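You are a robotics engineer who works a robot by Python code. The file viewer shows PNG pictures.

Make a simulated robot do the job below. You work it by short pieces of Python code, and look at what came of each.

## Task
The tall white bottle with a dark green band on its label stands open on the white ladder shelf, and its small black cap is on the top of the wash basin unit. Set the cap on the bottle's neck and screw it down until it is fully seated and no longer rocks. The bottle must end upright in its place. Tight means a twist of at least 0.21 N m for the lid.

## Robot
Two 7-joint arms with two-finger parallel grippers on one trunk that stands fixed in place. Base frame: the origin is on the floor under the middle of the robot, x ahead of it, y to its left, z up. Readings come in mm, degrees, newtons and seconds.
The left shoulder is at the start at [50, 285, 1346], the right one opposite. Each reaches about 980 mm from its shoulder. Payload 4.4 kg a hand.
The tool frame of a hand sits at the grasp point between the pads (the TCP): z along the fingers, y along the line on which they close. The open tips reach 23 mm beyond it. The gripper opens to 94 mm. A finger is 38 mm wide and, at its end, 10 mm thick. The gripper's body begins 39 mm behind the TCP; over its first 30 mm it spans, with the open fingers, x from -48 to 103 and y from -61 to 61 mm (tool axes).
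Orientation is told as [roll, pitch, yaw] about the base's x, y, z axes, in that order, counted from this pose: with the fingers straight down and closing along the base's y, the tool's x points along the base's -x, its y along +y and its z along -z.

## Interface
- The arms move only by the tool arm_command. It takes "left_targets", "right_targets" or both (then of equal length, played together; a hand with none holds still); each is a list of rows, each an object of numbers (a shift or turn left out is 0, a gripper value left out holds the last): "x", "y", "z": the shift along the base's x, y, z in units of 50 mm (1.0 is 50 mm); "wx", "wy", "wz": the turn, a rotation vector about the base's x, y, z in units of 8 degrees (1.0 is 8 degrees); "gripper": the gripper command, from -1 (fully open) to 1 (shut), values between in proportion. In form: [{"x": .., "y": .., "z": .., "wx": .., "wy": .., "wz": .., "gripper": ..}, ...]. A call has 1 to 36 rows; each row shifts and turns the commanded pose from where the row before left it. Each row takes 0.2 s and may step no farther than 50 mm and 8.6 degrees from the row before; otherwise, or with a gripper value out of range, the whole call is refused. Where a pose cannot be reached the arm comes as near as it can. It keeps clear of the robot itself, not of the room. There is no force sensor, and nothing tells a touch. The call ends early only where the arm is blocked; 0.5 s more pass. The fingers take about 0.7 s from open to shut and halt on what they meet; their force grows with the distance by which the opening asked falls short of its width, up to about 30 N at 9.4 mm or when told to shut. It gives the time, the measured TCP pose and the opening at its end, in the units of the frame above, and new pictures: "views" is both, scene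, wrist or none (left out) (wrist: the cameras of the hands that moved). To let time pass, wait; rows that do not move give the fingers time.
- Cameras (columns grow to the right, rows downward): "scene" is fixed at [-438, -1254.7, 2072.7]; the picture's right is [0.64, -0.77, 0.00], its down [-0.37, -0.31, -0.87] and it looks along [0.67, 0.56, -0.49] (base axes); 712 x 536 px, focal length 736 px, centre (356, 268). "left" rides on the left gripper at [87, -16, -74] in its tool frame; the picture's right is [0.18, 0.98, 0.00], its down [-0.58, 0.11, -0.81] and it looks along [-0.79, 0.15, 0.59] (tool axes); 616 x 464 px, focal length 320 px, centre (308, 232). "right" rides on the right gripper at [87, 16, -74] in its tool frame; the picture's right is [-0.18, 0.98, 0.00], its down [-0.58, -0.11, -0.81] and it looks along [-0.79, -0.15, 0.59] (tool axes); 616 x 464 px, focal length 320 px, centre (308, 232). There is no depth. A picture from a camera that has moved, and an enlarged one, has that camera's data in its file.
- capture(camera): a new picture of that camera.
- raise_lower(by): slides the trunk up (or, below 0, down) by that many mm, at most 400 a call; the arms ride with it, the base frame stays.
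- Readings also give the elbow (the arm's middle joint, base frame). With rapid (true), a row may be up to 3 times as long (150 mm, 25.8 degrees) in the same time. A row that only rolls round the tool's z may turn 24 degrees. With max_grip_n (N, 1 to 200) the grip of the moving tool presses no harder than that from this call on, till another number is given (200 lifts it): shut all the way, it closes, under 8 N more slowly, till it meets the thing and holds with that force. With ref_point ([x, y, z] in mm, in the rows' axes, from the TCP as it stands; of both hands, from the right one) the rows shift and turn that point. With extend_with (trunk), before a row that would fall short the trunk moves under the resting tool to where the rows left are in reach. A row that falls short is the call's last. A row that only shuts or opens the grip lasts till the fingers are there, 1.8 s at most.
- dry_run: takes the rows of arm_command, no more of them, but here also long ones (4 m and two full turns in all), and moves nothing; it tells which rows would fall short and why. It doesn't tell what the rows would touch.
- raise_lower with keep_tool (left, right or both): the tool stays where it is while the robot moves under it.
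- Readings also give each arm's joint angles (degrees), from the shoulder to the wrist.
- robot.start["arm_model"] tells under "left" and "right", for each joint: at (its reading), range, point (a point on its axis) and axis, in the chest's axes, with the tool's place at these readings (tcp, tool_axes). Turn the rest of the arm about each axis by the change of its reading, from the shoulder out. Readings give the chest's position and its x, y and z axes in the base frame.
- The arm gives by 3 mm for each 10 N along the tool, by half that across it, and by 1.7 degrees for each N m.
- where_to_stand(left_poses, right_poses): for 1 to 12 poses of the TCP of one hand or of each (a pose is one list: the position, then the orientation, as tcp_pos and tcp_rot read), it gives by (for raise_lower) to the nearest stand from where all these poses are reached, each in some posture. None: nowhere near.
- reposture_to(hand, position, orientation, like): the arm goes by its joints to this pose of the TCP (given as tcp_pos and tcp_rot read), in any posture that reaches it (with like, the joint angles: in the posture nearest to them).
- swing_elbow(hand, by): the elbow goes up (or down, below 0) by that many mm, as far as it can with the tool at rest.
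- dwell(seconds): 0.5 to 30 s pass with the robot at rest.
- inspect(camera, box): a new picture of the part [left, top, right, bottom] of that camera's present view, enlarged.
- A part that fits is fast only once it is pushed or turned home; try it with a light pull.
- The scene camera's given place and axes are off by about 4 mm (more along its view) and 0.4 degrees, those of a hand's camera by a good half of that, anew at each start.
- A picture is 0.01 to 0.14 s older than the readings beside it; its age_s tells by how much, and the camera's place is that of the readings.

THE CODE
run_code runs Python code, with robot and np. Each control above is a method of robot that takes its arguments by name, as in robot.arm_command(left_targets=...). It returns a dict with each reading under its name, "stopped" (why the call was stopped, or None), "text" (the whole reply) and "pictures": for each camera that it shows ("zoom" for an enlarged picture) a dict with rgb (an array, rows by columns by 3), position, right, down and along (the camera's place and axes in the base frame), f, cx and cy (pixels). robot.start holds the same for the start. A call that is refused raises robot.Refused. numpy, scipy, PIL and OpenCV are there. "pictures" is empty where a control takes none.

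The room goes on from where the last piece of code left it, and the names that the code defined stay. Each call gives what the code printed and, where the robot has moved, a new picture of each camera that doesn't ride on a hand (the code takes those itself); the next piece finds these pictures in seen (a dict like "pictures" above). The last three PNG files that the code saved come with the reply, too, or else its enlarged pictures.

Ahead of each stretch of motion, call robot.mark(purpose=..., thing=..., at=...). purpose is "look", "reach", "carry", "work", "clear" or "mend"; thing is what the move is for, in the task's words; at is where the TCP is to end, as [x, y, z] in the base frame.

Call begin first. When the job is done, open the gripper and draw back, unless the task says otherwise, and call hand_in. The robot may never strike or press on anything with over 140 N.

Request:
begin()

```text
The code runs in /workdir/runs/start0.
time: 0.0
left_tcp_pos: [567.8, -40.2, 1485.4]
left_tcp_rot: [0.1, 0.0, 0.1]
left_grip_width: 94.1
left_joint angles: [113.0, 6.5, -79.1, 73.3, -71.0, 108.6, -107.8]
left_elbow: [437.2, 313.9, 1511.7]
right_tcp_pos: [478.0, -542.2, 1486.1]
right_tcp_rot: [0.1, 0.0, 0.0]
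right_grip_width: 93.8
right_joint angles: [-7.2, 122.2, 22.7, 94.7, 123.4, -99.4, 16.2]
right_elbow: [97.1, -635.3, 1570.3]
trunk travel left (down, up): [-425.0, 138.0]
chest position: [-0.0, 0.8, 1345.8]
chest axes: [[1.0, 0.0, 0.0], [0.0, 1.0, 0.0], [0.0, 0.0, 1.0]]
at 0 s; pictures: scene
```

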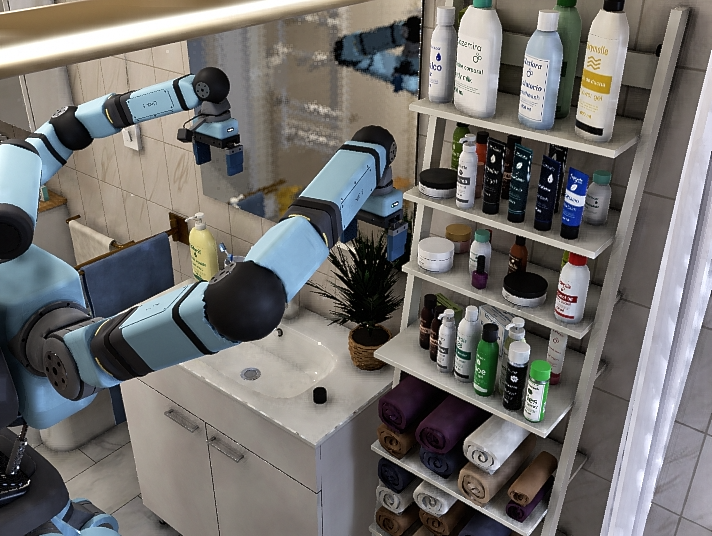

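```python
from PIL import Image
import json
print({k:(v if k not in('pictures',) else None) for k,v in robot.start.items()})
def save(p,name):
    Image.fromarray(np.asarray(p['rgb']).astype(np.uint8)).save(name)
P={}
for c in ['left','right']:
    r=robot.capture(camera=c); P[c]=r['pictures'][c]; save(P[c],c+'.png')
    print({k:v for k,v in P[c].items() if k!='rgb'})
r=robot.inspect(camera='scene',box=[400,0,660,200]); save(r['pictures']['zoom'],'z.png')
print({k:v for k,v in r['pictures']['zoom'].items() if k!='rgb'})
```

```text
{'stopped': None, 'text': 'time: 0.0\nleft_tcp_pos: [567.8, -40.2, 1485.4]\nleft_tcp_rot: [0.1, 0.0, 0.1]\nleft_grip_width: 94.1\nleft_joint angles: [113.0, 6.5, -79.1, 73.3, -71.0, 108.6, -107.8]\nleft_elbow: [437.2, 313.9, 1511.7]\nright_tcp_pos: [478.0, -542.2, 1486.1]\nright_tcp_rot: [0.1, 0.0, 0.0]\nright_grip_width: 93.8\nright_joint angles: [-7.2, 122.2, 22.7, 94.7, 123.4, -99.4, 16.2]\nright_elbow: [97.1, -635.3, 1570.3]\ntrunk travel left (down, up): [-425.0, 138.0]\nchest position: [-0.0, 0.8, 1345.8]\nchest axes: [[1.0, 0.0, 0.0], [0.0, 1.0, 0.0], [0.0, 0.0, 1.0]]', 'time': 0.0, 'left_tcp_pos': [567.8, -40.2, 1485.4], 'left_tcp_rot': [0.1, 0.0, 0.1], 'left_grip_width': 94.1, 'left_joint angles': [113.0, 6.5, -79.1, 73.3, -71.0, 108.6, -107.8], 'left_elbow': [437.2, 313.9, 1511.7], 'right_tcp_pos': [478.0, -542.2, 1486.1], 'right_tcp_rot': [0.1, 0.0, 0.0], 'right_grip_width': 93.8, 'right_joint angles': [-7.2, 122.2, 22.7, 94.7, 123.4, -99.4, 16.2], 'right_elbow': [97.1, -635.3, 1570.3], 'trunk travel left (down, up)': [-425.0, 138.0], 'chest position': [-0.0, 0.8, 1345.8], 'chest axes': [[1.0, 0.0, 0.0], [0.0, 1.0, 0.0], [0.0, 0.0, 1.0]], 'pictures': None, 'arm_model': {'left': {'at': [112.99, 6.49, -79.14, 73.28, -70.95, 108.59,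 -107.78], 'range': [[-66.0, 170.0], [-23.0, 147.0], [-147.0, 147.0], [2.0, 144.0], [-164.0, 164.0], [-115.0, 115.0], [-172.0, 172.0]], 'point': [[50.0, 209.4, 0.0], [50.0, 285.0, 0.0], [165.3, 299.2, 48.9], [434.7, 312.9, 167.3], [489.3, 205.3, 214.3], [568.3, -40.1, 301.2], [568.3, -40.1, 246.2]], 'axis': [[0.0, -1.0, 0.0], [-0.3905, 0.0, 0.9206], [-0.9147, -0.113, -0.388], [0.4031, -0.1872, -0.8958], [-0.2906, 0.902, -0.3192], [0.9518, 0.3066, 0.0], [-0.0001, 0.0004, 1.0]], 'slides': [False, False, False, False, False, False, False], 'tcp': [568.4, -40.2, 139.2], 'tool_axes': [[-1.0, -0.0013, -0.0001], [-0.0013, 1.0, -0.0004], [0.0001, -0.0004, -1.0]]}, 'right': {'at': [-7.21, 122.16, 22.7, 94.74, 123.42, -99.44, 16.16], 'range': [[-66.0, 170.0], [-23.0, 147.0], [-147.0, 147.0], [2.0, 144.0], [-164.0, 164.0], [-115.0, 115.0], [-172.0, 172.0]], 'point': [[50.0, -209.4, 0.0], [50.0, -285.0, 0.0], [58.4, -391.7, 66.5], [97.2, -636.5, 225.9], [221.4, -617.9, 257.8], [479.1, -543.2, 302.4], [479.1, -543.2, 247.4]], 'axis': [[0.0, -1.0, 0.0], [-0.9921, 0.0, 0.1255], [0.0668, -0.8466, 0.528], [-0.2848, 0.491, 0.8233], [0.9475, 0.2746, 0.164], [0.2783, -0.9605, 0.0001], [0.0, -0.0001, -1.0]], 'slides': [False, False, False, False, False, False, False], 'tcp': [479.1, -543.2, 140.4], 'tool_axes': [[-1.0, 0.0, 0.0], [0.0, 1.0, -0.0001], [0.0, -0.0001, -1.0]]}}}
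{'position': array([ 481. ,  -57.3, 1559.6]), 'right': array([-1.854e-01,  9.827e-01, -4.000e-04]), 'down': array([0.5815, 0.1101, 0.806 ]), 'along': array([ 0.7921,  0.1492, -0.5918]), 'f': 319.8, 'cx': 308.0, 'cy': 232.0, 'age_s': 0.028}
{'position': array([ 392.4, -527. , 1561. ]), 'right': array([ 1.825e-01,  9.832e-01, -3.000e-04]), 'down': array([ 0.5821, -0.1078,  0.806 ]), 'along': array([ 0.7924, -0.1473, -0.592 ]), 'f': 319.8, 'cx': 308.0, 'cy': 232.0, 'age_s': 0.026}
{'position': array([ -438. , -1254.7,  2072.7]), 'right': array([ 0.6381, -0.77  ,  0.    ]), 'down': array([-0.3737, -0.3097, -0.8743]), 'along': array([ 0.6732,  0.5579, -0.4854]), 'f': 1973.3, 'cx': -110.3, 'cy': 718.2, 'age_s': 0.117}
at 0 s; pictures: left.png, right.png, z.png
```

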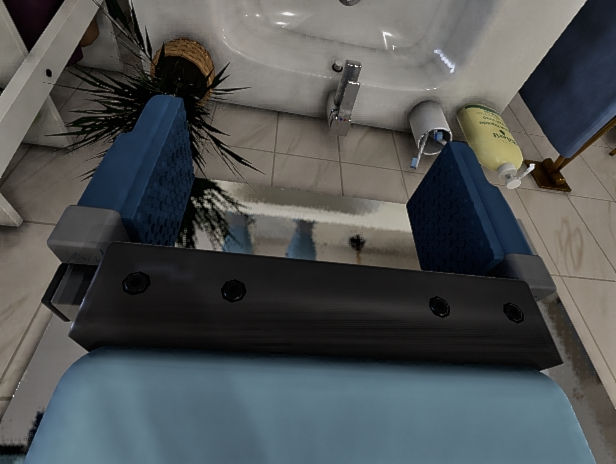

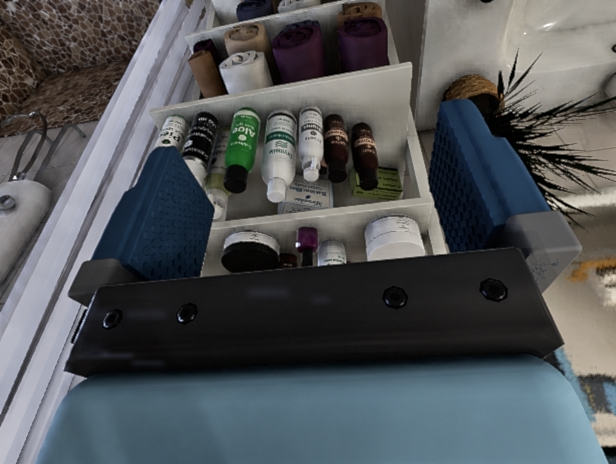

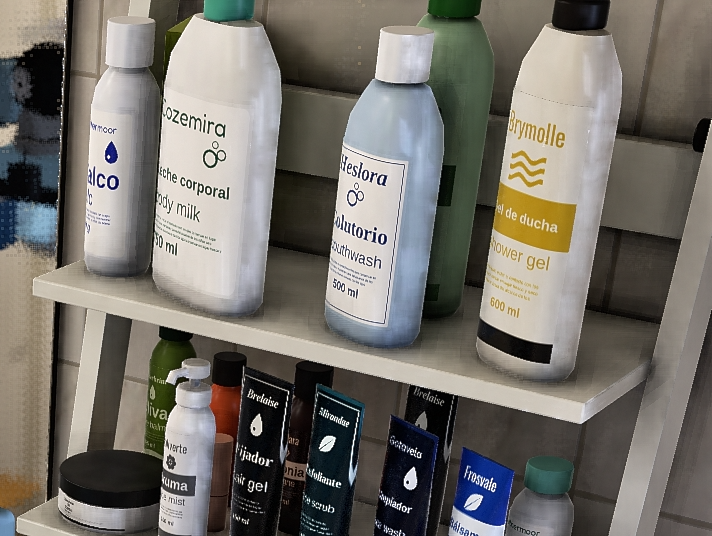

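```python
r=robot.inspect(camera='scene',box=[400,280,600,430]); save(r['pictures']['zoom'],'z1.png'); Z1=r['pictures']['zoom']
r=robot.inspect(camera='scene',box=[400,170,640,350]); save(r['pictures']['zoom'],'z2.png')
r=robot.inspect(camera='right',box=[140,70,420,280]); save(r['pictures']['zoom'],'z3.png')
```

```text
at 0 s; pictures: z1.png, z2.png, z3.png
```

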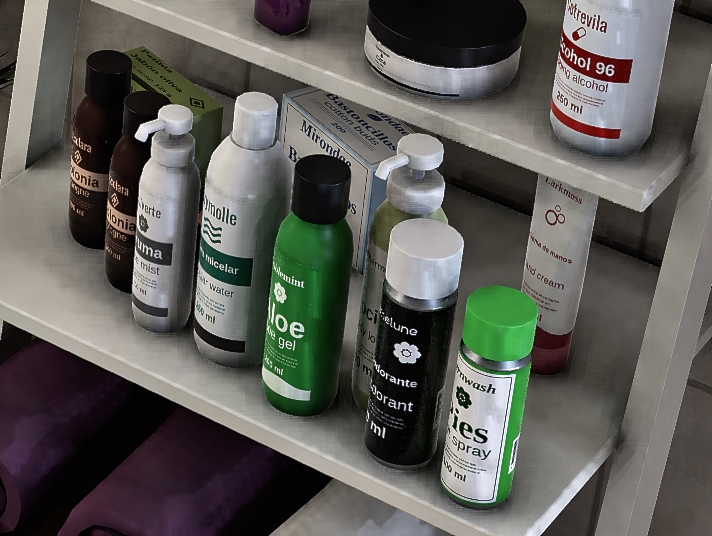

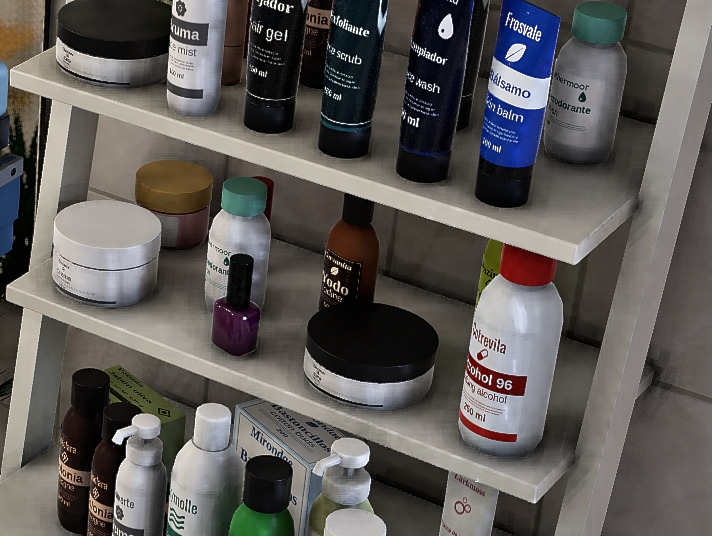

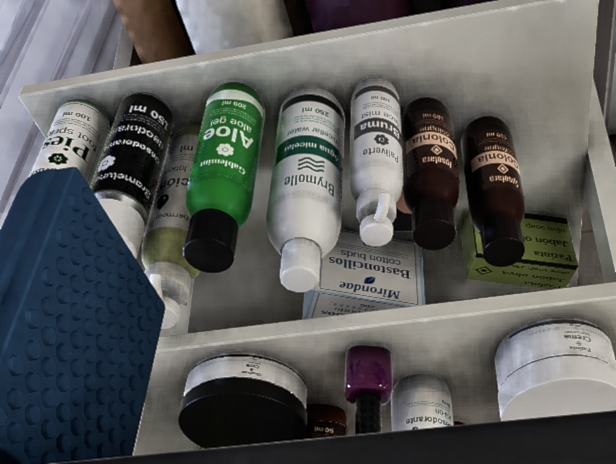

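```python
def zoom(cam,box,name):
    r=robot.inspect(camera=cam,box=box); z=r['pictures']['zoom']; save(z,name); return z
Zs=zoom('scene',[430,295,530,395],'z1.png')
Zc=zoom('scene',[280,365,360,425],'z2.png')
Zr=zoom('right',[230,100,350,210],'z3.png')
for z in (Zs,Zc,Zr): print({k:v for k,v in z.items() if k!='rgb'}, z['rgb'].shape)
```

```text
{'position': array([ -438. , -1254.7,  2072.7]), 'right': array([ 0.6381, -0.77  ,  0.    ]), 'down': array([-0.3737, -0.3097, -0.8743]), 'along': array([ 0.6732,  0.5579, -0.4854]), 'f': 3946.7, 'cx': -308.6, 'cy': -144.7, 'age_s': 0.117} (536, 712, 3)
{'position': array([ -438. , -1254.7,  2072.7]), 'right': array([ 0.6381, -0.77  ,  0.    ]), 'down': array([-0.3737, -0.3097, -0.8743]), 'along': array([ 0.6732,  0.5579, -0.4854]), 'f': 6553.3, 'cx': 676.4, 'cy': -862.3, 'age_s': 0.117} (536, 712, 3)
{'position': array([ 392.4, -527. , 1561. ]), 'right': array([ 1.825e-01,  9.832e-01, -3.000e-04]), 'down': array([ 0.5821, -0.1078,  0.806 ]), 'along': array([ 0.7924, -0.1473, -0.592 ]), 'f': 1349.1, 'cx': 383.9, 'cy': 556.8, 'age_s': 0.026} (464, 616, 3)
at 0 s; pictures: z1.png, z2.png, z3.png
```

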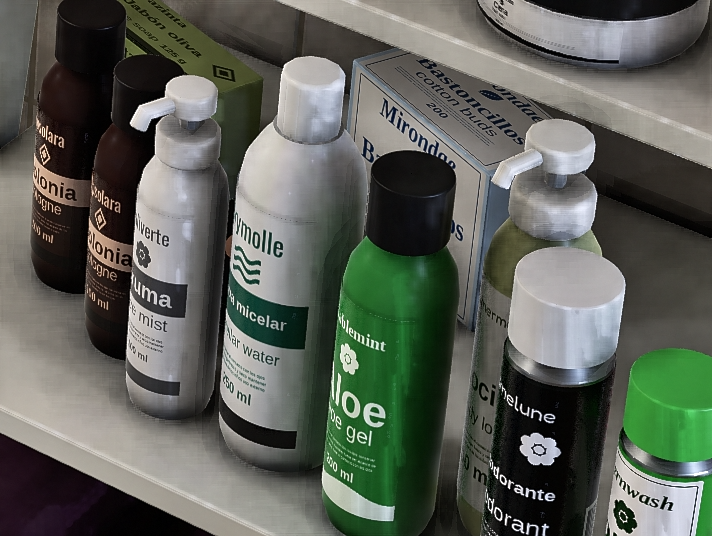

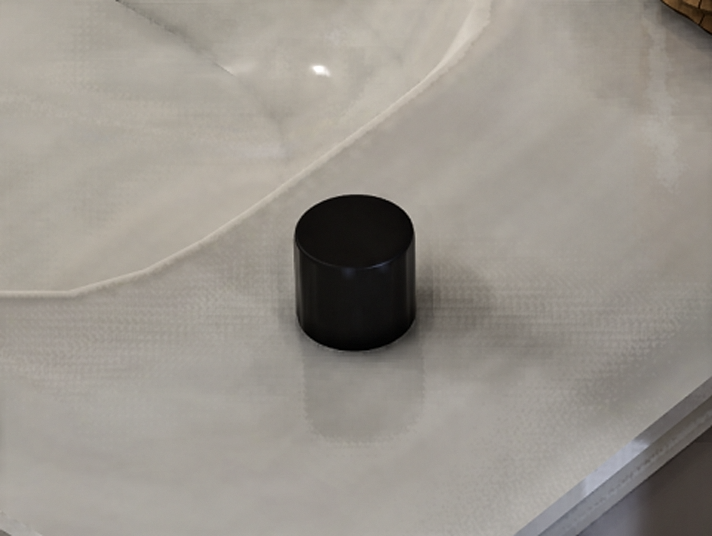

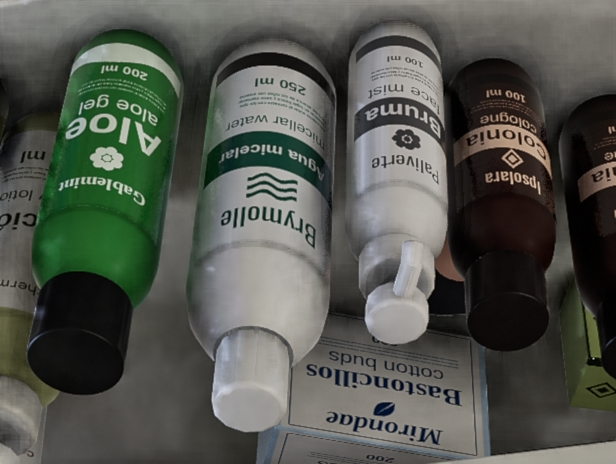

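```python
def ray(p,u,v):
    d=np.array(p['along'])+np.array(p['right'])*(u-p['cx'])/p['f']+np.array(p['down'])*(v-p['cy'])/p['f']
    return np.array(p['position'],float),d/np.linalg.norm(d)
def tri(*obs):
    A=np.zeros((3,3));b=np.zeros(3);R=[ray(*o) for o in obs]
    for o,d in R:
        M=np.eye(3)-np.outer(d,d);A+=M;b+=M@o
    x=np.linalg.solve(A,b)
    return x.round(1),[round(float(np.linalg.norm(np.cross(x-o,d))),1) for o,d in R]
def proj(p,X):
    d=np.array(X,float)-p['position'];z=d@p['along']
    return np.array([p['cx']+p['f']*(d@p['right'])/z,p['cy']+p['f']*(d@p['down'])/z])
def onz(p,u,v,z):
    o,d=ray(p,u,v);return (o+d*(z-o[2])/d[2]).round(1)
S=robot.capture(camera='scene')['pictures']['scene']
print('neck top',tri((Zs,313,72),(Zr,249,407)))
print('aloe top',tri((Zs,413,174),(Zr,74,361)))
print('pump top',tri((Zs,191,89),(Zr,396,318)))
print('col top',tri((Zs,148,73),(Zr,507,321)))
Zr2=zoom('right',[130,50,450,290],'z3.png')
Zs2=zoom('scene',[360,230,640,440],'z1.png')
Zl=zoom('left',[130,0,330,150],'z2.png')
```

```text
neck top (array([ 691.6, -625.5, 1273.1]), [0.4, 0.4])
aloe top (array([ 676.7, -679.7, 1257.6]), [0.6, 0.6])
pump top (array([ 684.2, -577.3, 1249.8]), [0.7, 0.7])
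col top (array([ 706.7, -543.9, 1233.4]), [1.4, 1.4])
at 0 s; pictures: z3.png, z1.png, z2.png
```

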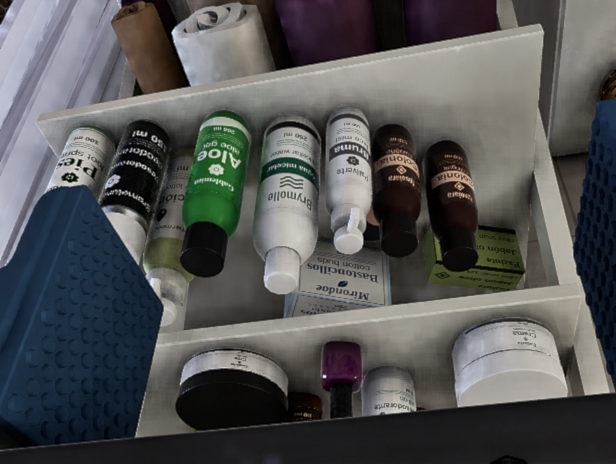

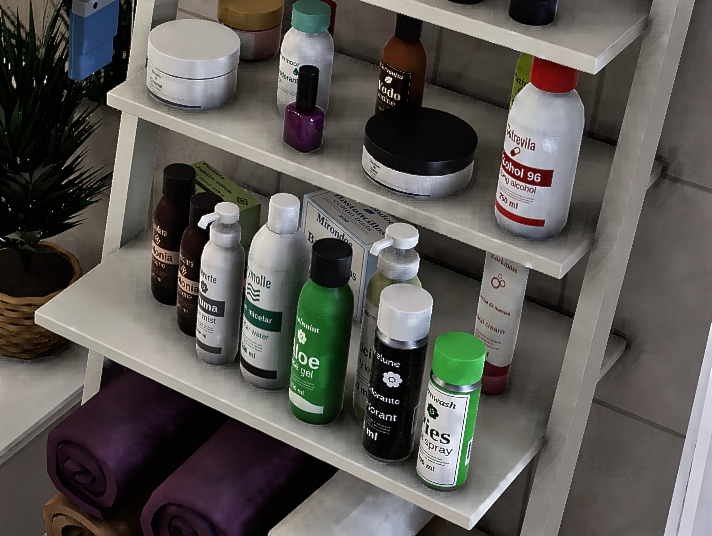

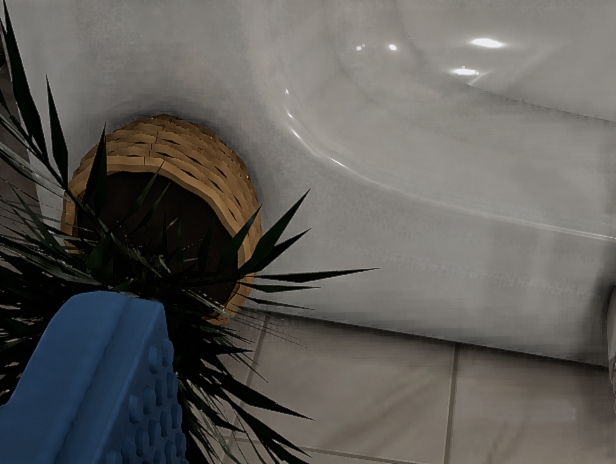

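```python
print('shelf FL',tri((Zs2,35,313),(Zr2,543,31)))
print('shelf FR',tri((Zs2,470,517),(Zr2,38,122)))
print('upper FL',tri((Zs2,107,95),(Zr2,583,294)))
for z in (1300,1320,1340): print('upperFR',onz(Zs2,560,265,z),onz(Zs2,107,95,z))
print('nail top',tri((Zs2,309,72),(Zr2,341,420)))
print('white jar',tri((Zs2,193,43),(Zr2,512,398)))
print('black jar',tri((Zs2,420,136),(Zr2,232,402)))
print('deod', onz(Zs2,406,300,1250))
for z in (820,850,880,900,920): print(z,onz(Zc,354,231,z+25),onz(Zc,355,314,z), onz(S,318,441,z),onz(S,180,362,z))
Zl2=zoom('left',[290,0,550,200],'z2.png')
Zs3=zoom('scene',[170,200,420,460],'z1.png')
Zr3=zoom('right',[400,0,616,160],'z3.png')
```

```text
shelf FL (array([ 639.1, -419.9, 1099.3]), [4.5, 4.5])
shelf FR (array([ 645.2, -836.7, 1094.2]), [1.0, 1.0])
upper FL (array([ 723.5, -425.5, 1286.3]), [1.4, 1.4])
upperFR [ 705.6 -849.2 1300. ] [ 700.9 -440.6 1300. ]
upperFR [ 676.  -859.7 1320. ] [ 671.4 -461.7 1320. ]
upperFR [ 646.4 -870.2 1340. ] [ 642.  -482.7 1340. ]
nail top (array([ 762.8, -596.7, 1347.2]), [2.8, 2.8])
white jar (array([ 773. , -477.6, 1333.2]), [0.2, 0.2])
black jar (array([ 786.6, -688.7, 1309.1]), [4.0, 4.0])
deod [ 661.  -753.5 1250. ]
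820 [ 689.  -196.5  845. ] [ 683.  -201.4  820. ] [ 563.8 -302.9  820. ] [554.4 219.2 820. ]
850 [ 661.4 -222.3  875. ] [ 656.2 -226.7  850. ] [ 539.8 -325.7  850. ] [530.6 183.9 850. ]
880 [ 633.9 -248.2  905. ] [ 629.4 -251.9  880. ] [ 515.8 -348.5  880. ] [506.9 148.6 880. ]
900 [ 615.5 -265.4  925. ] [ 611.5 -268.7  900. ] [ 499.8 -363.7  900. ] [491. 125. 900.]
920 [ 597.2 -282.7  945. ] [ 593.6 -285.5  920. ] [ 483.8 -378.9  920. ] [475.2 101.5 920. ]
at 0 s; pictures: z2.png, z1.png, z3.png
```

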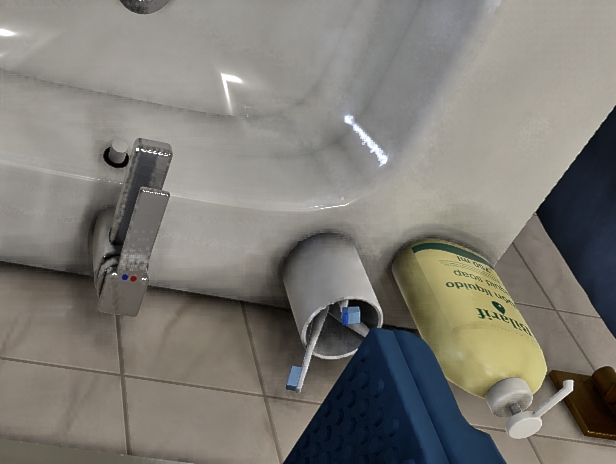

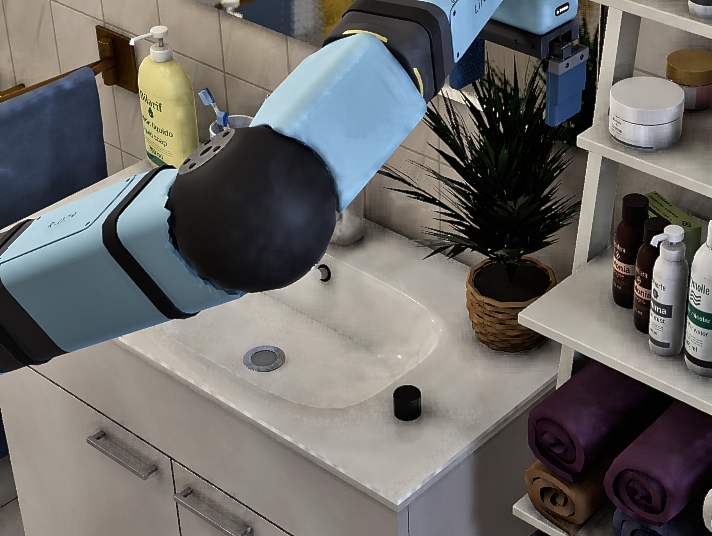

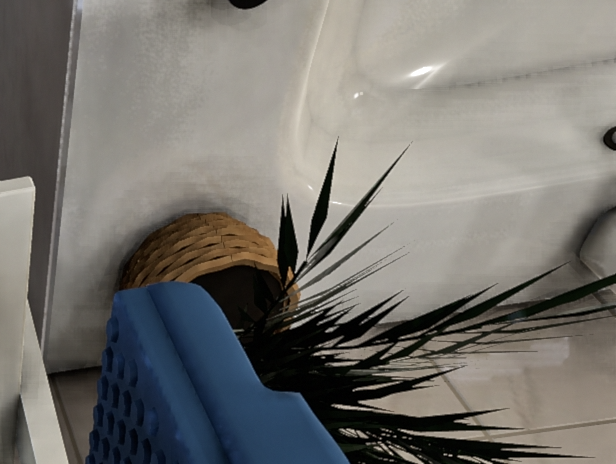

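```python
def ony(p,u,v,y):
    o,d=ray(p,u,v);return (o+d*(y-o[1])/d[1]).round(1)
Zs4=zoom('scene',[390,80,660,290],'z1.png')
print('overflow',tri((Zs3,324,272),(Zl2,116,156),(Zr3,614,138)))
print('soap top',tri((Zs3,159,31),(Zl2,524,425)))
for z in (860,870,880,890,900,910): print(z,onz(Zc,354,231,z),onz(Zr3,247,8,z), 'edge',onz(Zr3,77,0,z-30),onz(Zr3,50,370,z-30),onz(Zs3,397,503,z-30),onz(Zs3,555,378,z-30))
Zr4=zoom('right',[440,0,540,60],'z3.png')
```

```text
overflow (array([821.4,  71.8, 841.7]), [10.7, 1.5, 11.8])
soap top (array([ 830.2,  407.5, 1126.8]), [5.6, 5.6])
860 [ 675.2 -209.4  860. ] [ 678.4 -239.9  860. ] edge [ 664.5 -342.7  830. ] [ 967.7 -334.4  830. ] [ 543.2 -311.7  830. ] [ 850.8 -311.7  830. ]
870 [ 666. -218.  870.] [ 674.3 -244.   870. ] edge [ 660.8 -345.2  840. ] [ 959.9 -337.   840. ] [ 535.3 -319.3  840. ] [ 840.4 -319.3  840. ]
880 [ 656.8 -226.7  880. ] [ 670.2 -248.1  880. ] edge [ 657.1 -347.7  850. ] [ 952.  -339.7  850. ] [ 527.4 -326.9  850. ] [ 830.  -326.9  850. ]
890 [ 647.7 -235.3  890. ] [ 666.1 -252.2  890. ] edge [ 653.4 -350.2  860. ] [ 944.1 -342.3  860. ] [ 519.5 -334.5  860. ] [ 819.6 -334.5  860. ]
900 [ 638.5 -243.9  900. ] [ 662.1 -256.3  900. ] edge [ 649.6 -352.7  870. ] [ 936.2 -344.9  870. ] [ 511.6 -342.1  870. ] [ 809.3 -342.1  870. ]
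910 [ 629.3 -252.5  910. ] [ 658.  -260.4  910. ] edge [ 645.9 -355.3  880. ] [ 928.4 -347.6  880. ] [ 503.7 -349.6  880. ] [ 798.9 -349.7  880. ]
at 0 s; pictures: z1.png, z3.png
```

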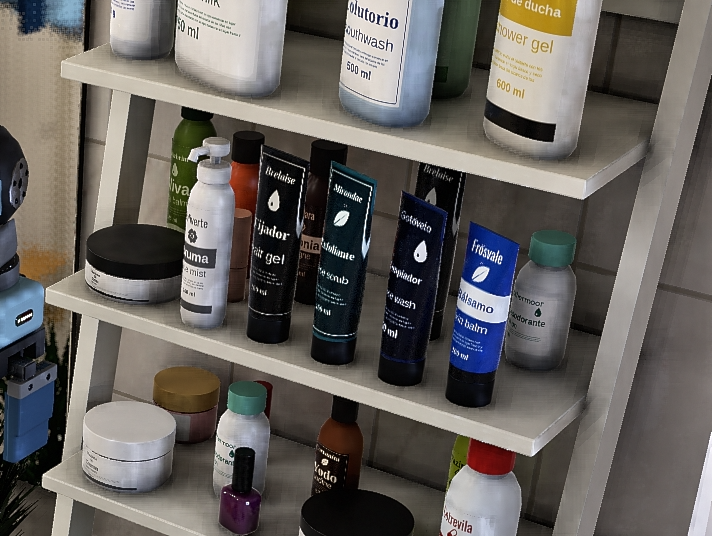

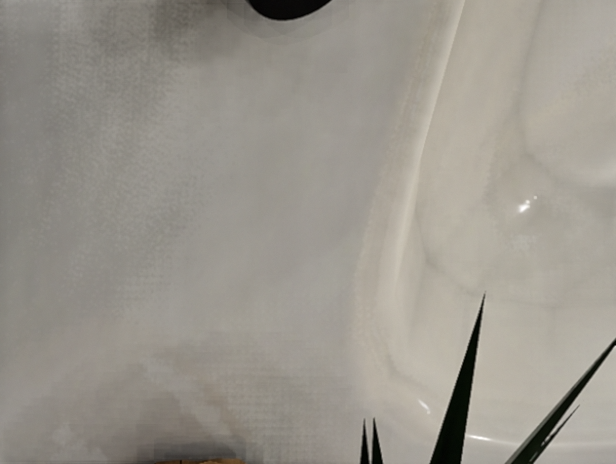

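```python
for nm,a,b in [('s3',(42,475),None),('s2',(45,291),(531,440)),('s1',(61,62),(586,181))]:
    print(nm,ony(Zs4,*a,-425), ony(Zs4,*b,-841) if b else None)
print('s4',ony(Zs2,35,313,-425),ony(Zs2,470,517,-841))
print('s3',ony(Zs2,107,95,-425),ony(Zs2,560,265,-841))
from scipy.spatial.transform import Rotation as Rot
R0=np.diag([-1.,1,-1])
def Rof(rpy): return Rot.from_euler('xyz',rpy,degrees=True).as_matrix()@R0
def rpyof(R): return Rot.from_matrix(R@R0.T).as_euler('xyz',degrees=True)
print(Rof([0,-20,0]))
for pit in (0,-15,-25,-35):
    print(pit,robot.where_to_stand(right_poses=[[692,-625,1275,0,pit,0],[637,-251,905,0,0,0],[450,-200,1150,0,0,0]])['text'])
```

```text
s3 [ 722.3 -425.  1287.6] None
s2 [ 717.5 -425.  1461.5] [ 723.2 -841.  1461.5]
s1 [ 728.5 -425.  1649.7] [ 740.  -841.  1646.4]
s4 [ 625.5 -425.  1107.4] [ 632.5 -841.  1104.4]
s3 [ 722.7 -425.  1285.2] [ 728.9 -841.  1284.3]
[[-0.93969262  0.          0.34202014]
 [ 0.          1.          0.        ]
 [-0.34202014  0.         -0.93969262]]
0 by: 0.0
-15 by: 0.0
-25 by: 0.0
-35 by: 0.0
at 0 s; pictures: scene
```

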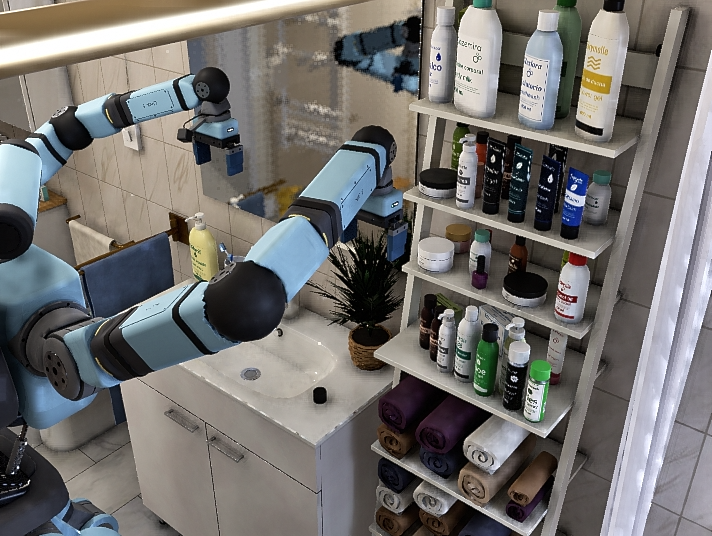

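```python
state=dict(robot.start)
def cur(h): return np.array(state[h+'_tcp_pos'],float),Rof(state[h+'_tcp_rot'])
def rows_from(p0,Ra,poses):
    out=[];p=np.array(p0,float);R=Ra
    for q in poses:
        pp,RR=np.array(q[0],float),q[1]
        d=(pp-p)/50; w=Rot.from_matrix(RR@R.T).as_rotvec(degrees=True)/8
        row=dict(x=float(d[0]),y=float(d[1]),z=float(d[2]),wx=float(w[0]),wy=float(w[1]),wz=float(w[2]))
        if len(q)>2 and q[2] is not None: row['gripper']=float(q[2])
        out.append(row);p=pp;R=RR
    return out
p,R=cur('right')
r=robot.dry_run(right_targets=rows_from(p,R,[([630,-625,1340],Rof([0,-25,0])),([685,-625,1277],Rof([0,-25,0]))]))
print(r['text']); print(r.keys())
r=robot.dry_run(right_targets=rows_from(p,R,[([630,-625,1340],Rof([0,-25,0])),([685,-625,1277],Rof([0,-25,0])),([560,-625,1290],Rof([0,-25,0])),([500,-80,1170],Rof([0,-25,0]))]))
print(r['text'])
print('pot',tri((Zs3,512,277),(Zl,160,240)))
```

```text
every row is in reach
dict_keys(['stopped', 'text', 'every row is in reach', 'pictures'])
right hand would fall short: row 4 (row 4: joint 1, 2 at its end (1 is at the shoulder); short by 55.0 mm and 0.0 degrees; another posture of the arm reaches the last pose; with extend_with the robot looks for a place from which the rows are in reach)
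pot (array([ 844.9, -238.3,  957.7]), [4.3, 4.3])
at 0 s; pictures: scene
```

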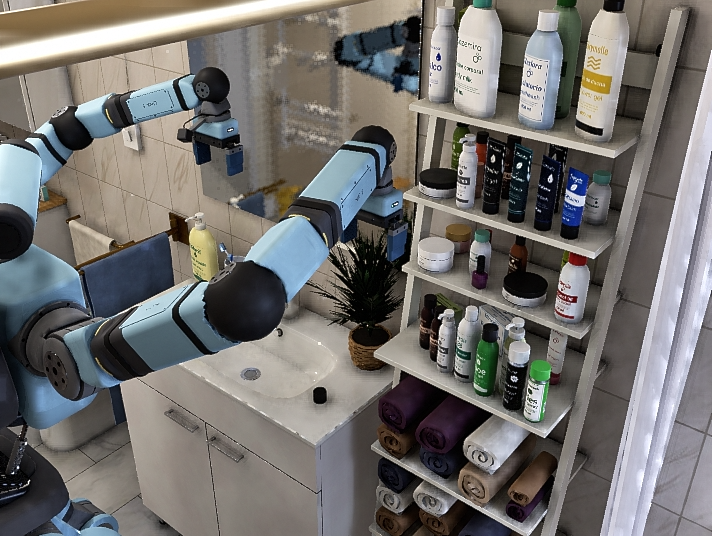

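```python
AM=robot.start['arm_model']
def fk(h,q,chest=None):
    m=AM[h]; ch=np.array(state['chest position'] if chest is None else chest,float)
    R=np.eye(3);t=np.zeros(3);pts=[];axs=[]
    for i in range(7):
        a=np.array(m['axis'][i]);a=a/np.linalg.norm(a);p=np.array(m['point'][i])
        pts.append(R@p+t+ch);axs.append(R@a)
        Ri=Rot.from_rotvec(a*np.radians(q[i]-m['at'][i])).as_matrix()
        t=R@(p-Ri@p)+t;R=R@Ri
    return R@np.array(m['tcp'])+t+ch,R@np.array(m['tool_axes']).T,np.array(pts),np.array(axs)
from scipy.optimize import least_squares
def ik(h,p,R,q0,w=0.02):
    lo,hi=np.array(AM[h]['range']).T
    q0=np.clip(q0,lo+.5,hi-.5)
    def f(q):
        pp,RR,_,_=fk(h,q)
        return np.r_[pp-p,Rot.from_matrix(RR@R.T).as_rotvec(degrees=True)*3,w*(q-q0)]
    s=least_squares(f,q0,bounds=(lo,hi),max_nfev=60)
    return s.x,np.linalg.norm(s.fun[:6])
def interp(pa,Ra,pb,Rb,n):
    w=Rot.from_matrix(Rb@Ra.T).as_rotvec()
    return [(pa+(np.array(pb)-pa)*k/n,Rot.from_rotvec(w*k/n).as_matrix()@Ra) for k in range(1,n+1)]
def track(h,q,poses,n=6):
    q=np.array(q,float);p,R,_,_=fk(h,q)
    for pb,Rb in poses:
        for pp,RR in interp(p,R,pb,Rb,n): q,e=ik(h,pp,RR,q)
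        p,R=np.array(pb,float),Rb
        print(np.round(pb),q.round(),round(e,1),'elbow',fk(h,q)[2][3].round())
    return q
qr=state['right_joint angles'];ql=state['left_joint angles']
base=[([630,-625,1340],Rof([0,-25,0])),([685,-625,1277],Rof([0,-25,0])),([560,-625,1290],Rof([0,-25,0]))]
track('right',qr,base+[([500,-200,1200],Rof([0,-25,0])),([637,-251,905],Rof([0,0,0]))])
p,R=cur('right')
for H in ([500,-200,1200],[500,-150,1150],[450,-150,1100],[450,-100,1050],[520,-250,1290],[500,-100,1250]):
    r=robot.dry_run(right_targets=rows_from(p,R,base+[(H,Rof([0,-25,0])),([637,-251,905],Rof([0,0,0])),(H,Rof([0,0,0]))]))
    print(H,r['text'])
```

```text
[ 630 -625 1340] [-29. 117.  25.  85. 111. -61.   8.] 0.0 elbow [ 163. -654. 1511.]
[ 685 -625 1277] [-44. 122.  29.  77. 115. -52.   5.] 0.0 elbow [ 224. -634. 1502.]
[ 560 -625 1290] [-15. 104.  16.  99.  98. -64.  14.] 0.0 elbow [  96. -691. 1443.]
[ 500 -200 1200] [-46. 147.  40. 129.  77. -50.  93.] 0.0 elbow [ 319. -503. 1583.]
[ 637 -251  905] [-66. 147.  24. 103. 103. -22.  52.] 128.6 elbow [ 383. -506. 1474.]
[500, -200, 1200] right hand would fall short: row 5, 6 (row 5: joint 1, 2 at its end (1 is at the shoulder); short by 181.0 mm and 14.0 degrees; another posture of the arm reaches the last pose; with extend_with the robot looks for a place from which the rows are in reach)
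[500, -150, 1150] right hand would fall short: row 5, 6 (row 5: joint 1, 2 at its end (1 is at the shoulder); short by 273.0 mm and 23.0 degrees; another posture of the arm reaches the last pose; with extend_with the robot looks for a place from which the rows are in reach)
[450, -150, 1100] right hand would fall short: row 4, 5, 6 (row 4: joint 1, 2 at its end (1 is at the shoulder); short by 21.0 mm and 0.0 degrees; another posture of the arm reaches the last pose; with extend_with the robot looks for a place from which the rows are in reach)
[450, -100, 1050] right hand would fall short: row 4, 5, 6 (row 4: joint 1, 2 at its end (1 is at the shoulder); short by 93.0 mm and 0.0 degrees; another posture of the arm reaches the last pose; with extend_with the robot looks for a place from which the rows are in reach)
[520, -250, 1290] right hand would fall short: row 5, 6 (row 5: joint 1, 2 at its end (1 is at the shoulder); short by 162.0 mm and 10.0 degrees; another posture of the arm reaches the last pose; with extend_with the robot looks for a place from which the rows are in reach)
[500, -100, 1250] right hand would fall short: row 4, 5, 6 (row 4: joint 1, 2 at its end (1 is at the shoulder); short by 12.0 mm and 0.0 degrees; another posture of the arm reaches the last pose; with extend_with the robot looks for a place from which the rows are in reach)
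at 0 s; pictures: scene
```

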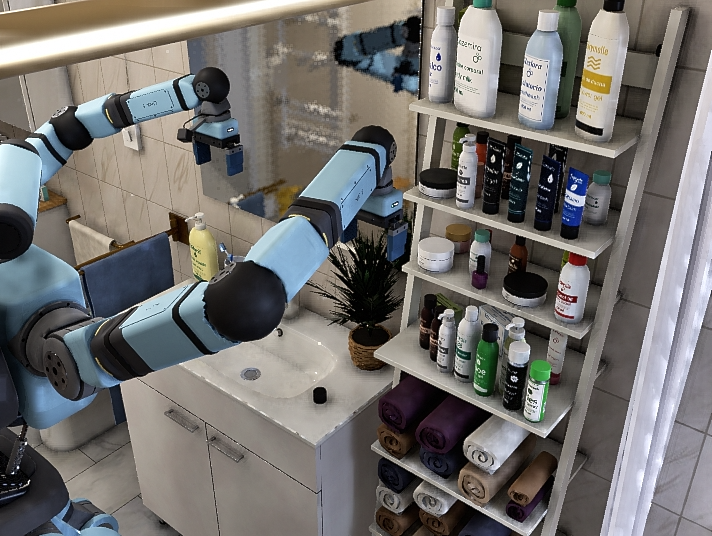

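```python
rng=np.random.default_rng(0)
def sols(h,p,R,n=60):
    lo,hi=np.array(AM[h]['range']).T;out=[]
    for k in range(n):
        q,e=ik(h,np.array(p,float),R,rng.uniform(lo,hi),w=0.003)
        if e<1: out.append(q)
    return sorted(out,key=lambda q:(q[1]>90,q[5]>0,q[0]))
np.set_printoptions(suppress=True,linewidth=160)
for q in sols('right',[600,-625,1370],Rof([0,-25,0]),50):
    print(q.round(),fk('right',q)[2][3].round())
```

```text
[  57.   60.  -13.   89.   63. -109.    6.] [ 238. -646. 1245.]
[ 68.  70. -35.  89.  75. -98.  10.] [ 197. -676. 1303.]
[ 95.  76. -73.  89.  85. -88.  12.] [ 167. -688. 1363.]
[  97.   -8.   75.   89.  -72. -102.  -77.] [ 465. -247. 1403.]
[ 98.  76. -76.  89.  86. -88.  12.] [ 166. -688. 1367.]
[117.  77. -99.  89.  91. -83.  12.] [ 155. -688. 1395.]
[ 127.   -6.  111.   89. -103.  -71.  -78.] [ 390. -258. 1592.]
[ 129.   -5.  114.   89. -106.  -68.  -78.] [ 381. -264. 1605.]
[ 143.   73. -132.   89.   98.  -75.   11.] [ 142. -683. 1444.]
[ 150.   11.  142.   89. -144.  -45.  -59.] [ 270. -377. 1692.]
[  60.   65.  -21.   89. -112.  105. -172.] [ 220. -661. 1267.]
[  72.   72.  -43.   89. -102.   96. -169.] [ 189. -680. 1317.]
[ 93.  -6.  69.  89. 113. 106. 105.] [ 469. -256. 1373.]
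[106.  -9.  86.  89.  98.  92. 101.] [ 450. -236. 1466.]
[111.  -9.  92.  89.  94.  88. 100.] [ 441. -236. 1494.]
[129.  -5. 113.  89.  75.  69. 102.] [ 383. -263. 1601.]
[ 140.   74. -128.   89.  -83.   76. -168.] [ 143. -684. 1438.]
[144.   5. 133.  89.  51.  52. 112.] [ 307. -333. 1675.]
[149.  10. 141.  89.  38.  46. 120.] [ 274. -372. 1691.]
[153.  16. 147.  89.  25.  42. 128.] [ 247. -408. 1696.]
[153.  16. 147.  89.  25.  42. 128.] [ 247. -408. 1696.]
[-66. 103.  85.  89.  90. -84.  12.] [ 157. -688. 1391.]
[-24. 112.  28.  89. 106. -68.  10.] [ 134. -670. 1491.]
[-23. 113.  26.  89. 107. -67.   9.] [ 134. -667. 1499.]
[-21. 115.  22.  89. 109. -65.   9.] [ 133. -662. 1510.]
[-16. 140.  -9.  89. 148. -44. -12.] [ 159. -556. 1647.]
[ -19.  117.   19.   89.  -68.   63. -172.] [ 132. -657. 1523.]
[ -19.  117.   19.   89.  -68.   63. -172.] [ 132. -657. 1523.]
[-18. 147. -16.  89. -17.  41. 158.] [ 178. -518. 1671.]
[-18. 147. -16.  89. -17.  41. 158.] [ 178. -518. 1671.]
[-18. 147. -16.  89. -17.  41. 159.] [ 178. -518. 1671.]
[-16. 137.  -7.  89. -37.  46. 172.] [ 153. -571. 1635.]
[-16. 137.  -7.  89. -37.  46. 172.] [ 153. -571. 1635.]
[-16. 137.  -7.  89. -37.  46. 172.] [ 153. -571. 1635.]
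[-16. 137.  -7.  89. -37.  46. 172.] [ 153. -571. 1635.]
at 0 s; pictures: none, as the robot has not moved
```

```python
def jpath(h,qa,qb,n=10):
    for s in np.linspace(0,1,n+1):
        q=np.array(qa)*(1-s)+np.array(qb)*s;p,R,pts,_=fk(h,q)
        print(round(s,1),p.round(),rpyof(R).round(),'wrist',pts[5].round(),'elbow',pts[3].round())
PRE=np.array([605,-625,1350.])
for like in ([68,70,-35,89,75,-98,10],[85,75,-60,89,82,-91,12]):
    qb,e=ik('right',PRE,Rof([0,-25,0]),np.array(like,float)); print(qb.round(),e)
    jpath('right',qr,qb)
H=np.array([500,-80,1170.])
q=track('right',qb,base[1:]+[(H,Rof([0,-25,0])),([637,-251,905],Rof([0,0,0])),(H,Rof([0,0,0]))])
```

```text
[ 65.  71. -36.  89.  75. -96.  10.] 0.0006778210319217181
0.0 [ 479. -542. 1487.] [-0. -0. -0.] wrist [ 479. -542. 1649.] elbow [  97. -636. 1572.]
0.1 [ 463. -594. 1480.] [ 1. -4. -4.] wrist [ 452. -595. 1642.] elbow [  69. -656. 1542.]
0.2 [ 451. -637. 1465.] [ 2. -7. -7.] wrist [ 430. -639. 1626.] elbow [  49. -672. 1507.]
0.3 [ 445. -670. 1444.] [  3. -10. -10.] wrist [ 416. -675. 1603.] elbow [  39. -686. 1470.]
0.4 [ 446. -693. 1418.] [  5. -12. -11.] wrist [ 411. -700. 1576.] elbow [  37. -696. 1431.]
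0.5 [ 456. -706. 1393.] [  6. -14. -12.] wrist [ 415. -714. 1549.] elbow [  46. -702. 1395.]
0.6 [ 475. -708. 1369.] [  6. -16. -12.] wrist [ 428. -717. 1524.] elbow [  63. -704. 1362.]
0.7 [ 501. -701. 1351.] [  6. -18. -10.] wrist [ 450. -709. 1505.] elbow [  88. -703. 1334.]
0.8 [ 533. -684. 1341.] [  5. -20.  -8.] wrist [ 477. -691. 1493.] elbow [ 119. -698. 1313.]
0.9 [ 568. -658. 1340.] [  3. -22.  -4.] wrist [ 507. -663. 1490.] elbow [ 154. -689. 1301.]
1.0 [ 605. -625. 1350.] [ -0. -25.   0.] wrist [ 537. -625. 1497.] elbow [ 193. -677. 1298.]
[ 83.  75. -61.  89.  82. -89.  12.] 0.0005242688642164451
0.0 [ 479. -542. 1487.] [-0. -0. -0.] wrist [ 479. -542. 1649.] elbow [  97. -636. 1572.]
0.1 [ 460. -599. 1480.] [ 1. -4. -5.] wrist [ 448. -601. 1641.] elbow [  63. -654. 1545.]
0.2 [ 444. -645. 1463.] [ 3. -7. -9.] wrist [ 422. -650. 1623.] elbow [  38. -670. 1512.]
0.3 [ 436. -680. 1438.] [  5. -10. -13.] wrist [ 406. -688. 1597.] elbow [  24. -684. 1475.]
0.4 [ 437. -703. 1409.] [  7. -12. -14.] wrist [ 400. -714. 1567.] elbow [  21. -693. 1438.]
0.5 [ 448. -714. 1381.] [  8. -14. -15.] wrist [ 406. -727. 1537.] elbow [  29. -700. 1403.]
0.6 [ 469. -713. 1356.] [  9. -15. -14.] wrist [ 422. -728. 1510.] elbow [  46. -704. 1373.]
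0.7 [ 498. -702. 1339.] [  9. -17. -12.] wrist [ 447. -717. 1492.] elbow [  72. -704. 1351.]
0.8 [ 533. -683. 1331.] [  8. -20.  -9.] wrist [ 476. -695. 1483.] elbow [ 103. -701. 1337.]
0.9 [ 569. -656. 1335.] [  5. -22.  -5.] wrist [ 507. -664. 1484.] elbow [ 138. -695. 1334.]
1.0 [ 605. -625. 1350.] [ -0. -25.  -0.] wrist [ 537. -625. 1497.] elbow [ 173. -686. 1341.]
[ 685 -625 1277] [ 79.  67. -64.  77.  78. -81.   8.] 0.0 elbow [ 231. -663. 1321.]
[ 560 -625 1290] [ 77.  84. -63.  99.  85. -80.  14.] 0.0 elbow [ 110. -700. 1341.]
[ 500.  -80. 1170.] [  74.   29.  -78.  122.   55. -100.   85.] 0.0 elbow [ 412. -474. 1245.]
[ 637 -251  905] [ 59.  36. -82.  81.  67. -76.  46.] 0.0 elbow [ 354. -515. 1169.]
[ 500.  -80. 1170.] [  74.   28.  -74.  112.   80. -103.   81.] 0.0 elbow [ 418. -463. 1248.]
at 0 s; pictures: none, as the robot has not moved
```

```python
def upd(r):
    for k,v in r.items():
        if k not in('pictures','text'): state[k]=v
    print('stopped:',r['stopped'],'t',r.get('time'))
    for h in('left','right'): print(h,state[h+'_tcp_pos'],state[h+'_tcp_rot'],state[h+'_grip_width'],state[h+'_joint angles'],state[h+'_elbow'])
    print('chest',state['chest position'])
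def cap(c,name=None):
    p=robot.capture(camera=c)['pictures'][c]
    if name: save(p,name)
    return p
robot.mark(purpose='reach',thing='tall white bottle with a dark green band',at=[685,-625,1277])
r=robot.reposture_to(hand='right',position=[605,-625,1350],orientation=[0,-25,0],like=[75,73,-48,89,79,-93,11])
upd(r)
A=cap('right','right.png')
c=proj(A,[692,-625.5,1262]);print(c)
Az=zoom('right',[int(c[0]-80),int(c[1]-60),int(c[0]+80),int(c[1]+60)],'z1.png')
```

```text
stopped: None t 4.1
left [567.7, -40.1, 1485.5] [0.1, 0.0, 0.1] 94.1 [113.1, 6.4, -79.0, 73.0, -70.9, 108.8, -107.9] [434.7, 311.2, 1509.0]
right [606.4, -624.2, 1350.1] [-0.3, -25.0, 0.2] 93.8 [76.0, 74.0, -50.6, 89.1, 79.8, -91.3, 11.2] [180.2, -683.6, 1323.6]
chest [-0.1, -0.3, 1342.5]
[318.20435546 119.8376999 ]
at 4 s; pictures: scene, right.png, z1.png
```

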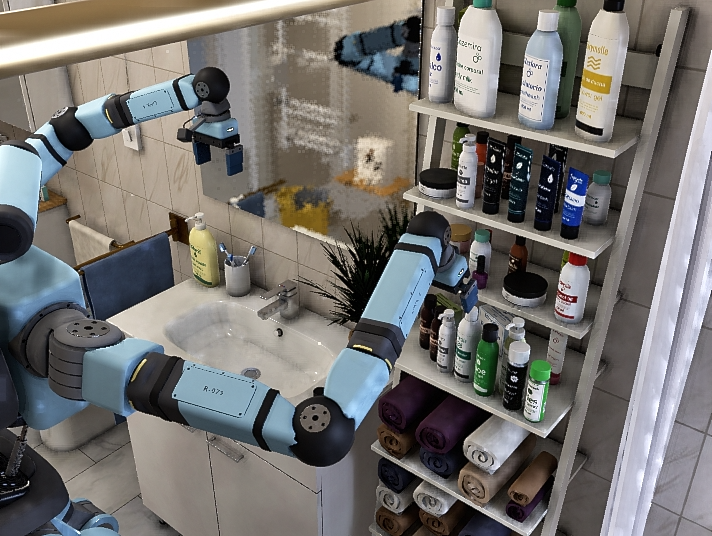

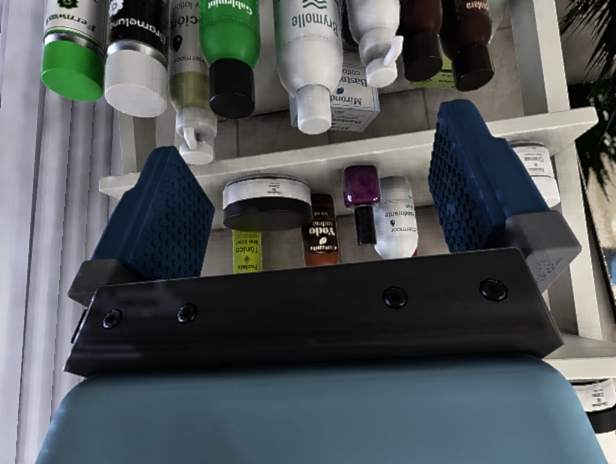

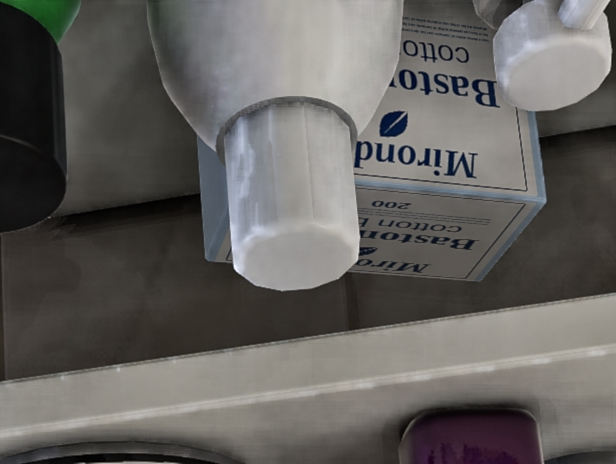

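```python
print('R+R',tri((Az,296,256),(Zr,249,407)))
print('R+S',tri((Az,296,256),(Zs,313,72)))
print('all',tri((Az,296,256),(Zs,313,72),(Zr,249,407)))
N=tri((Az,296,256),(Zs,313,72),(Zr,249,407))[0]
def depth(p,X): return (np.array(X)-p['position'])@p['along']
print('neck dia',126/Az['f']*depth(Az,N))
from PIL import ImageDraw
def overlay(p,circles,name,pts=()):
    im=Image.fromarray(np.asarray(p['rgb']).astype(np.uint8));d=ImageDraw.Draw(im)
    for c in circles:
        C,r=np.array(c[0],float),c[1];R=c[2] if len(c)>2 else np.eye(3)
        for a in np.linspace(0,2*np.pi,48,endpoint=False):
            u,v=proj(p,C+R@np.array([r*np.cos(a),r*np.sin(a),0]));d.ellipse([u-1,v-1,u+1,v+1],fill=(255,0,0))
    for X in pts:
        u,v=proj(p,X);d.ellipse([u-2,v-2,u+2,v+2],fill=(0,255,0))
    im.save(name)
overlay(Az,[(N,11.5),(N-[0,0,26],11.5),(N-[0,0,26],13.5)],'z1.png')
overlay(Zs,[(N,11.5),(N-[0,0,26],11.5),(N-[0,0,55],25),(N-[0,0,170],25)],'z2.png')
print('upper shelf corner', tri((A,597,120),(Zs2,107,95)), tri((A,597,120),(Zr2,583,294)),tri((A,100,191),(Zs2,560,265)))
print('aloe',tri((A,235,105),(Zs,413,174),(Zr,74,361)),'pump',tri((A,382,73),(Zs,191,89),(Zr,396,318)))
Az2=zoom('right',[180,0,460,210],'z3.png')
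```

```text
R+R (array([ 708.9, -630.5, 1256.4]), [0.9, 0.9])
R+S (array([ 688. , -627. , 1271.5]), [3.1, 3.1])
all (array([ 691.8, -626.3, 1270.4]), [4.3, 2.3, 2.2])
neck dia 22.123039889556598
upper shelf corner (array([ 781.1, -389.6, 1248.2]), [5.2, 5.2]) (array([ 753.7, -416.7, 1262.8]), [0.4, 0.4]) (array([ 742.3, -836.1, 1271.9]), [2.8, 2.8])
aloe (array([ 677.4, -679.2, 1254.6]), [3.7, 1.5, 2.6]) pump (array([ 684.1, -578.5, 1246.6]), [5.5, 2.9, 3.0])
at 4 s; pictures: z1.png, z2.png, z3.png
```

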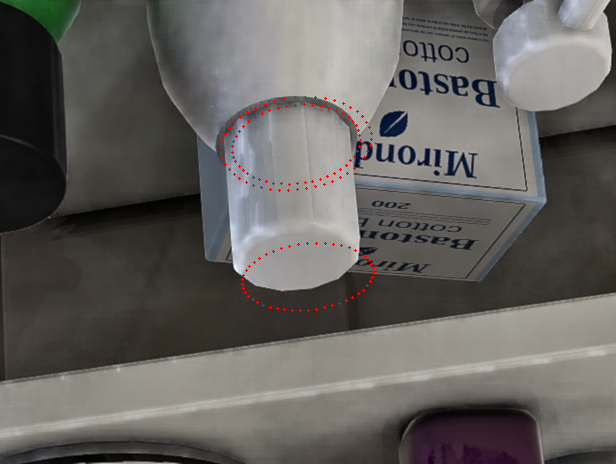

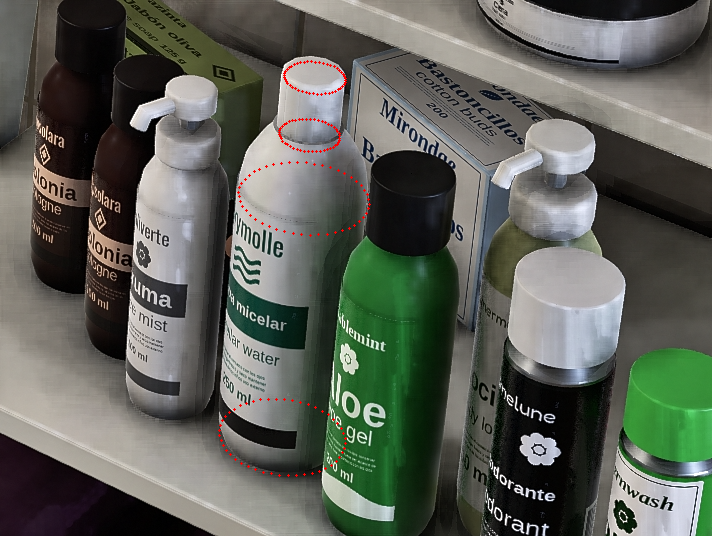

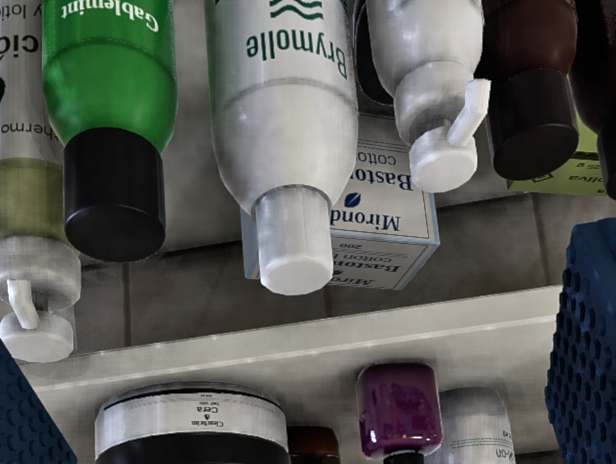

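```python
def fingers(h,st=None):
    st=st or state
    p=np.array(st[h+'_tcp_pos']);R=Rof(st[h+'_tcp_rot']);w=st[h+'_grip_width']/2
    return [p+R@np.array([x,s*(w+t),z]) for s in(-1,1) for x in(-19,19) for t in (0,10) for z in (23,)]+[p+R@np.array([x,s*w,z]) for s in(-1,1) for x in(-19,19) for z in (13,3,-7,-17)]
A2=cap('right')
overlay(A2,[],'z1.png',fingers('right'))
c=proj(S,state['right_tcp_pos']);b=[int(c[0]-45),int(c[1]-45),int(c[0]+45),int(c[1]+23)]
F1=zoom('scene',b,'tmp.png');overlay(F1,[],'z2.png',fingers('right'))
c=proj(S,state['left_tcp_pos']);b=[int(c[0]-45),int(c[1]-45),int(c[0]+45),int(c[1]+23)]
F2=zoom('scene',b,'tmp.png');overlay(F2,[],'z3.png',fingers('left'))
print(A['position'],A2['position'],A['along'],A2['along'])
p,R=cur('right');print(R.T@(A['position']-p),R.T@A['along'],R.T@A['right'])
```

```text
[ 494.  -608.1 1379.9] [ 494.  -608.1 1379.9] [ 0.9684 -0.148  -0.2006] [ 0.9684 -0.148  -0.2006]
[ 89.22341641  16.10201788 -74.57155613] [-0.79241768 -0.14828371  0.59163256] [-0.18429366  0.98292644 -0.00063832]
at 4 s; pictures: z2.png, tmp.png, z3.png
```

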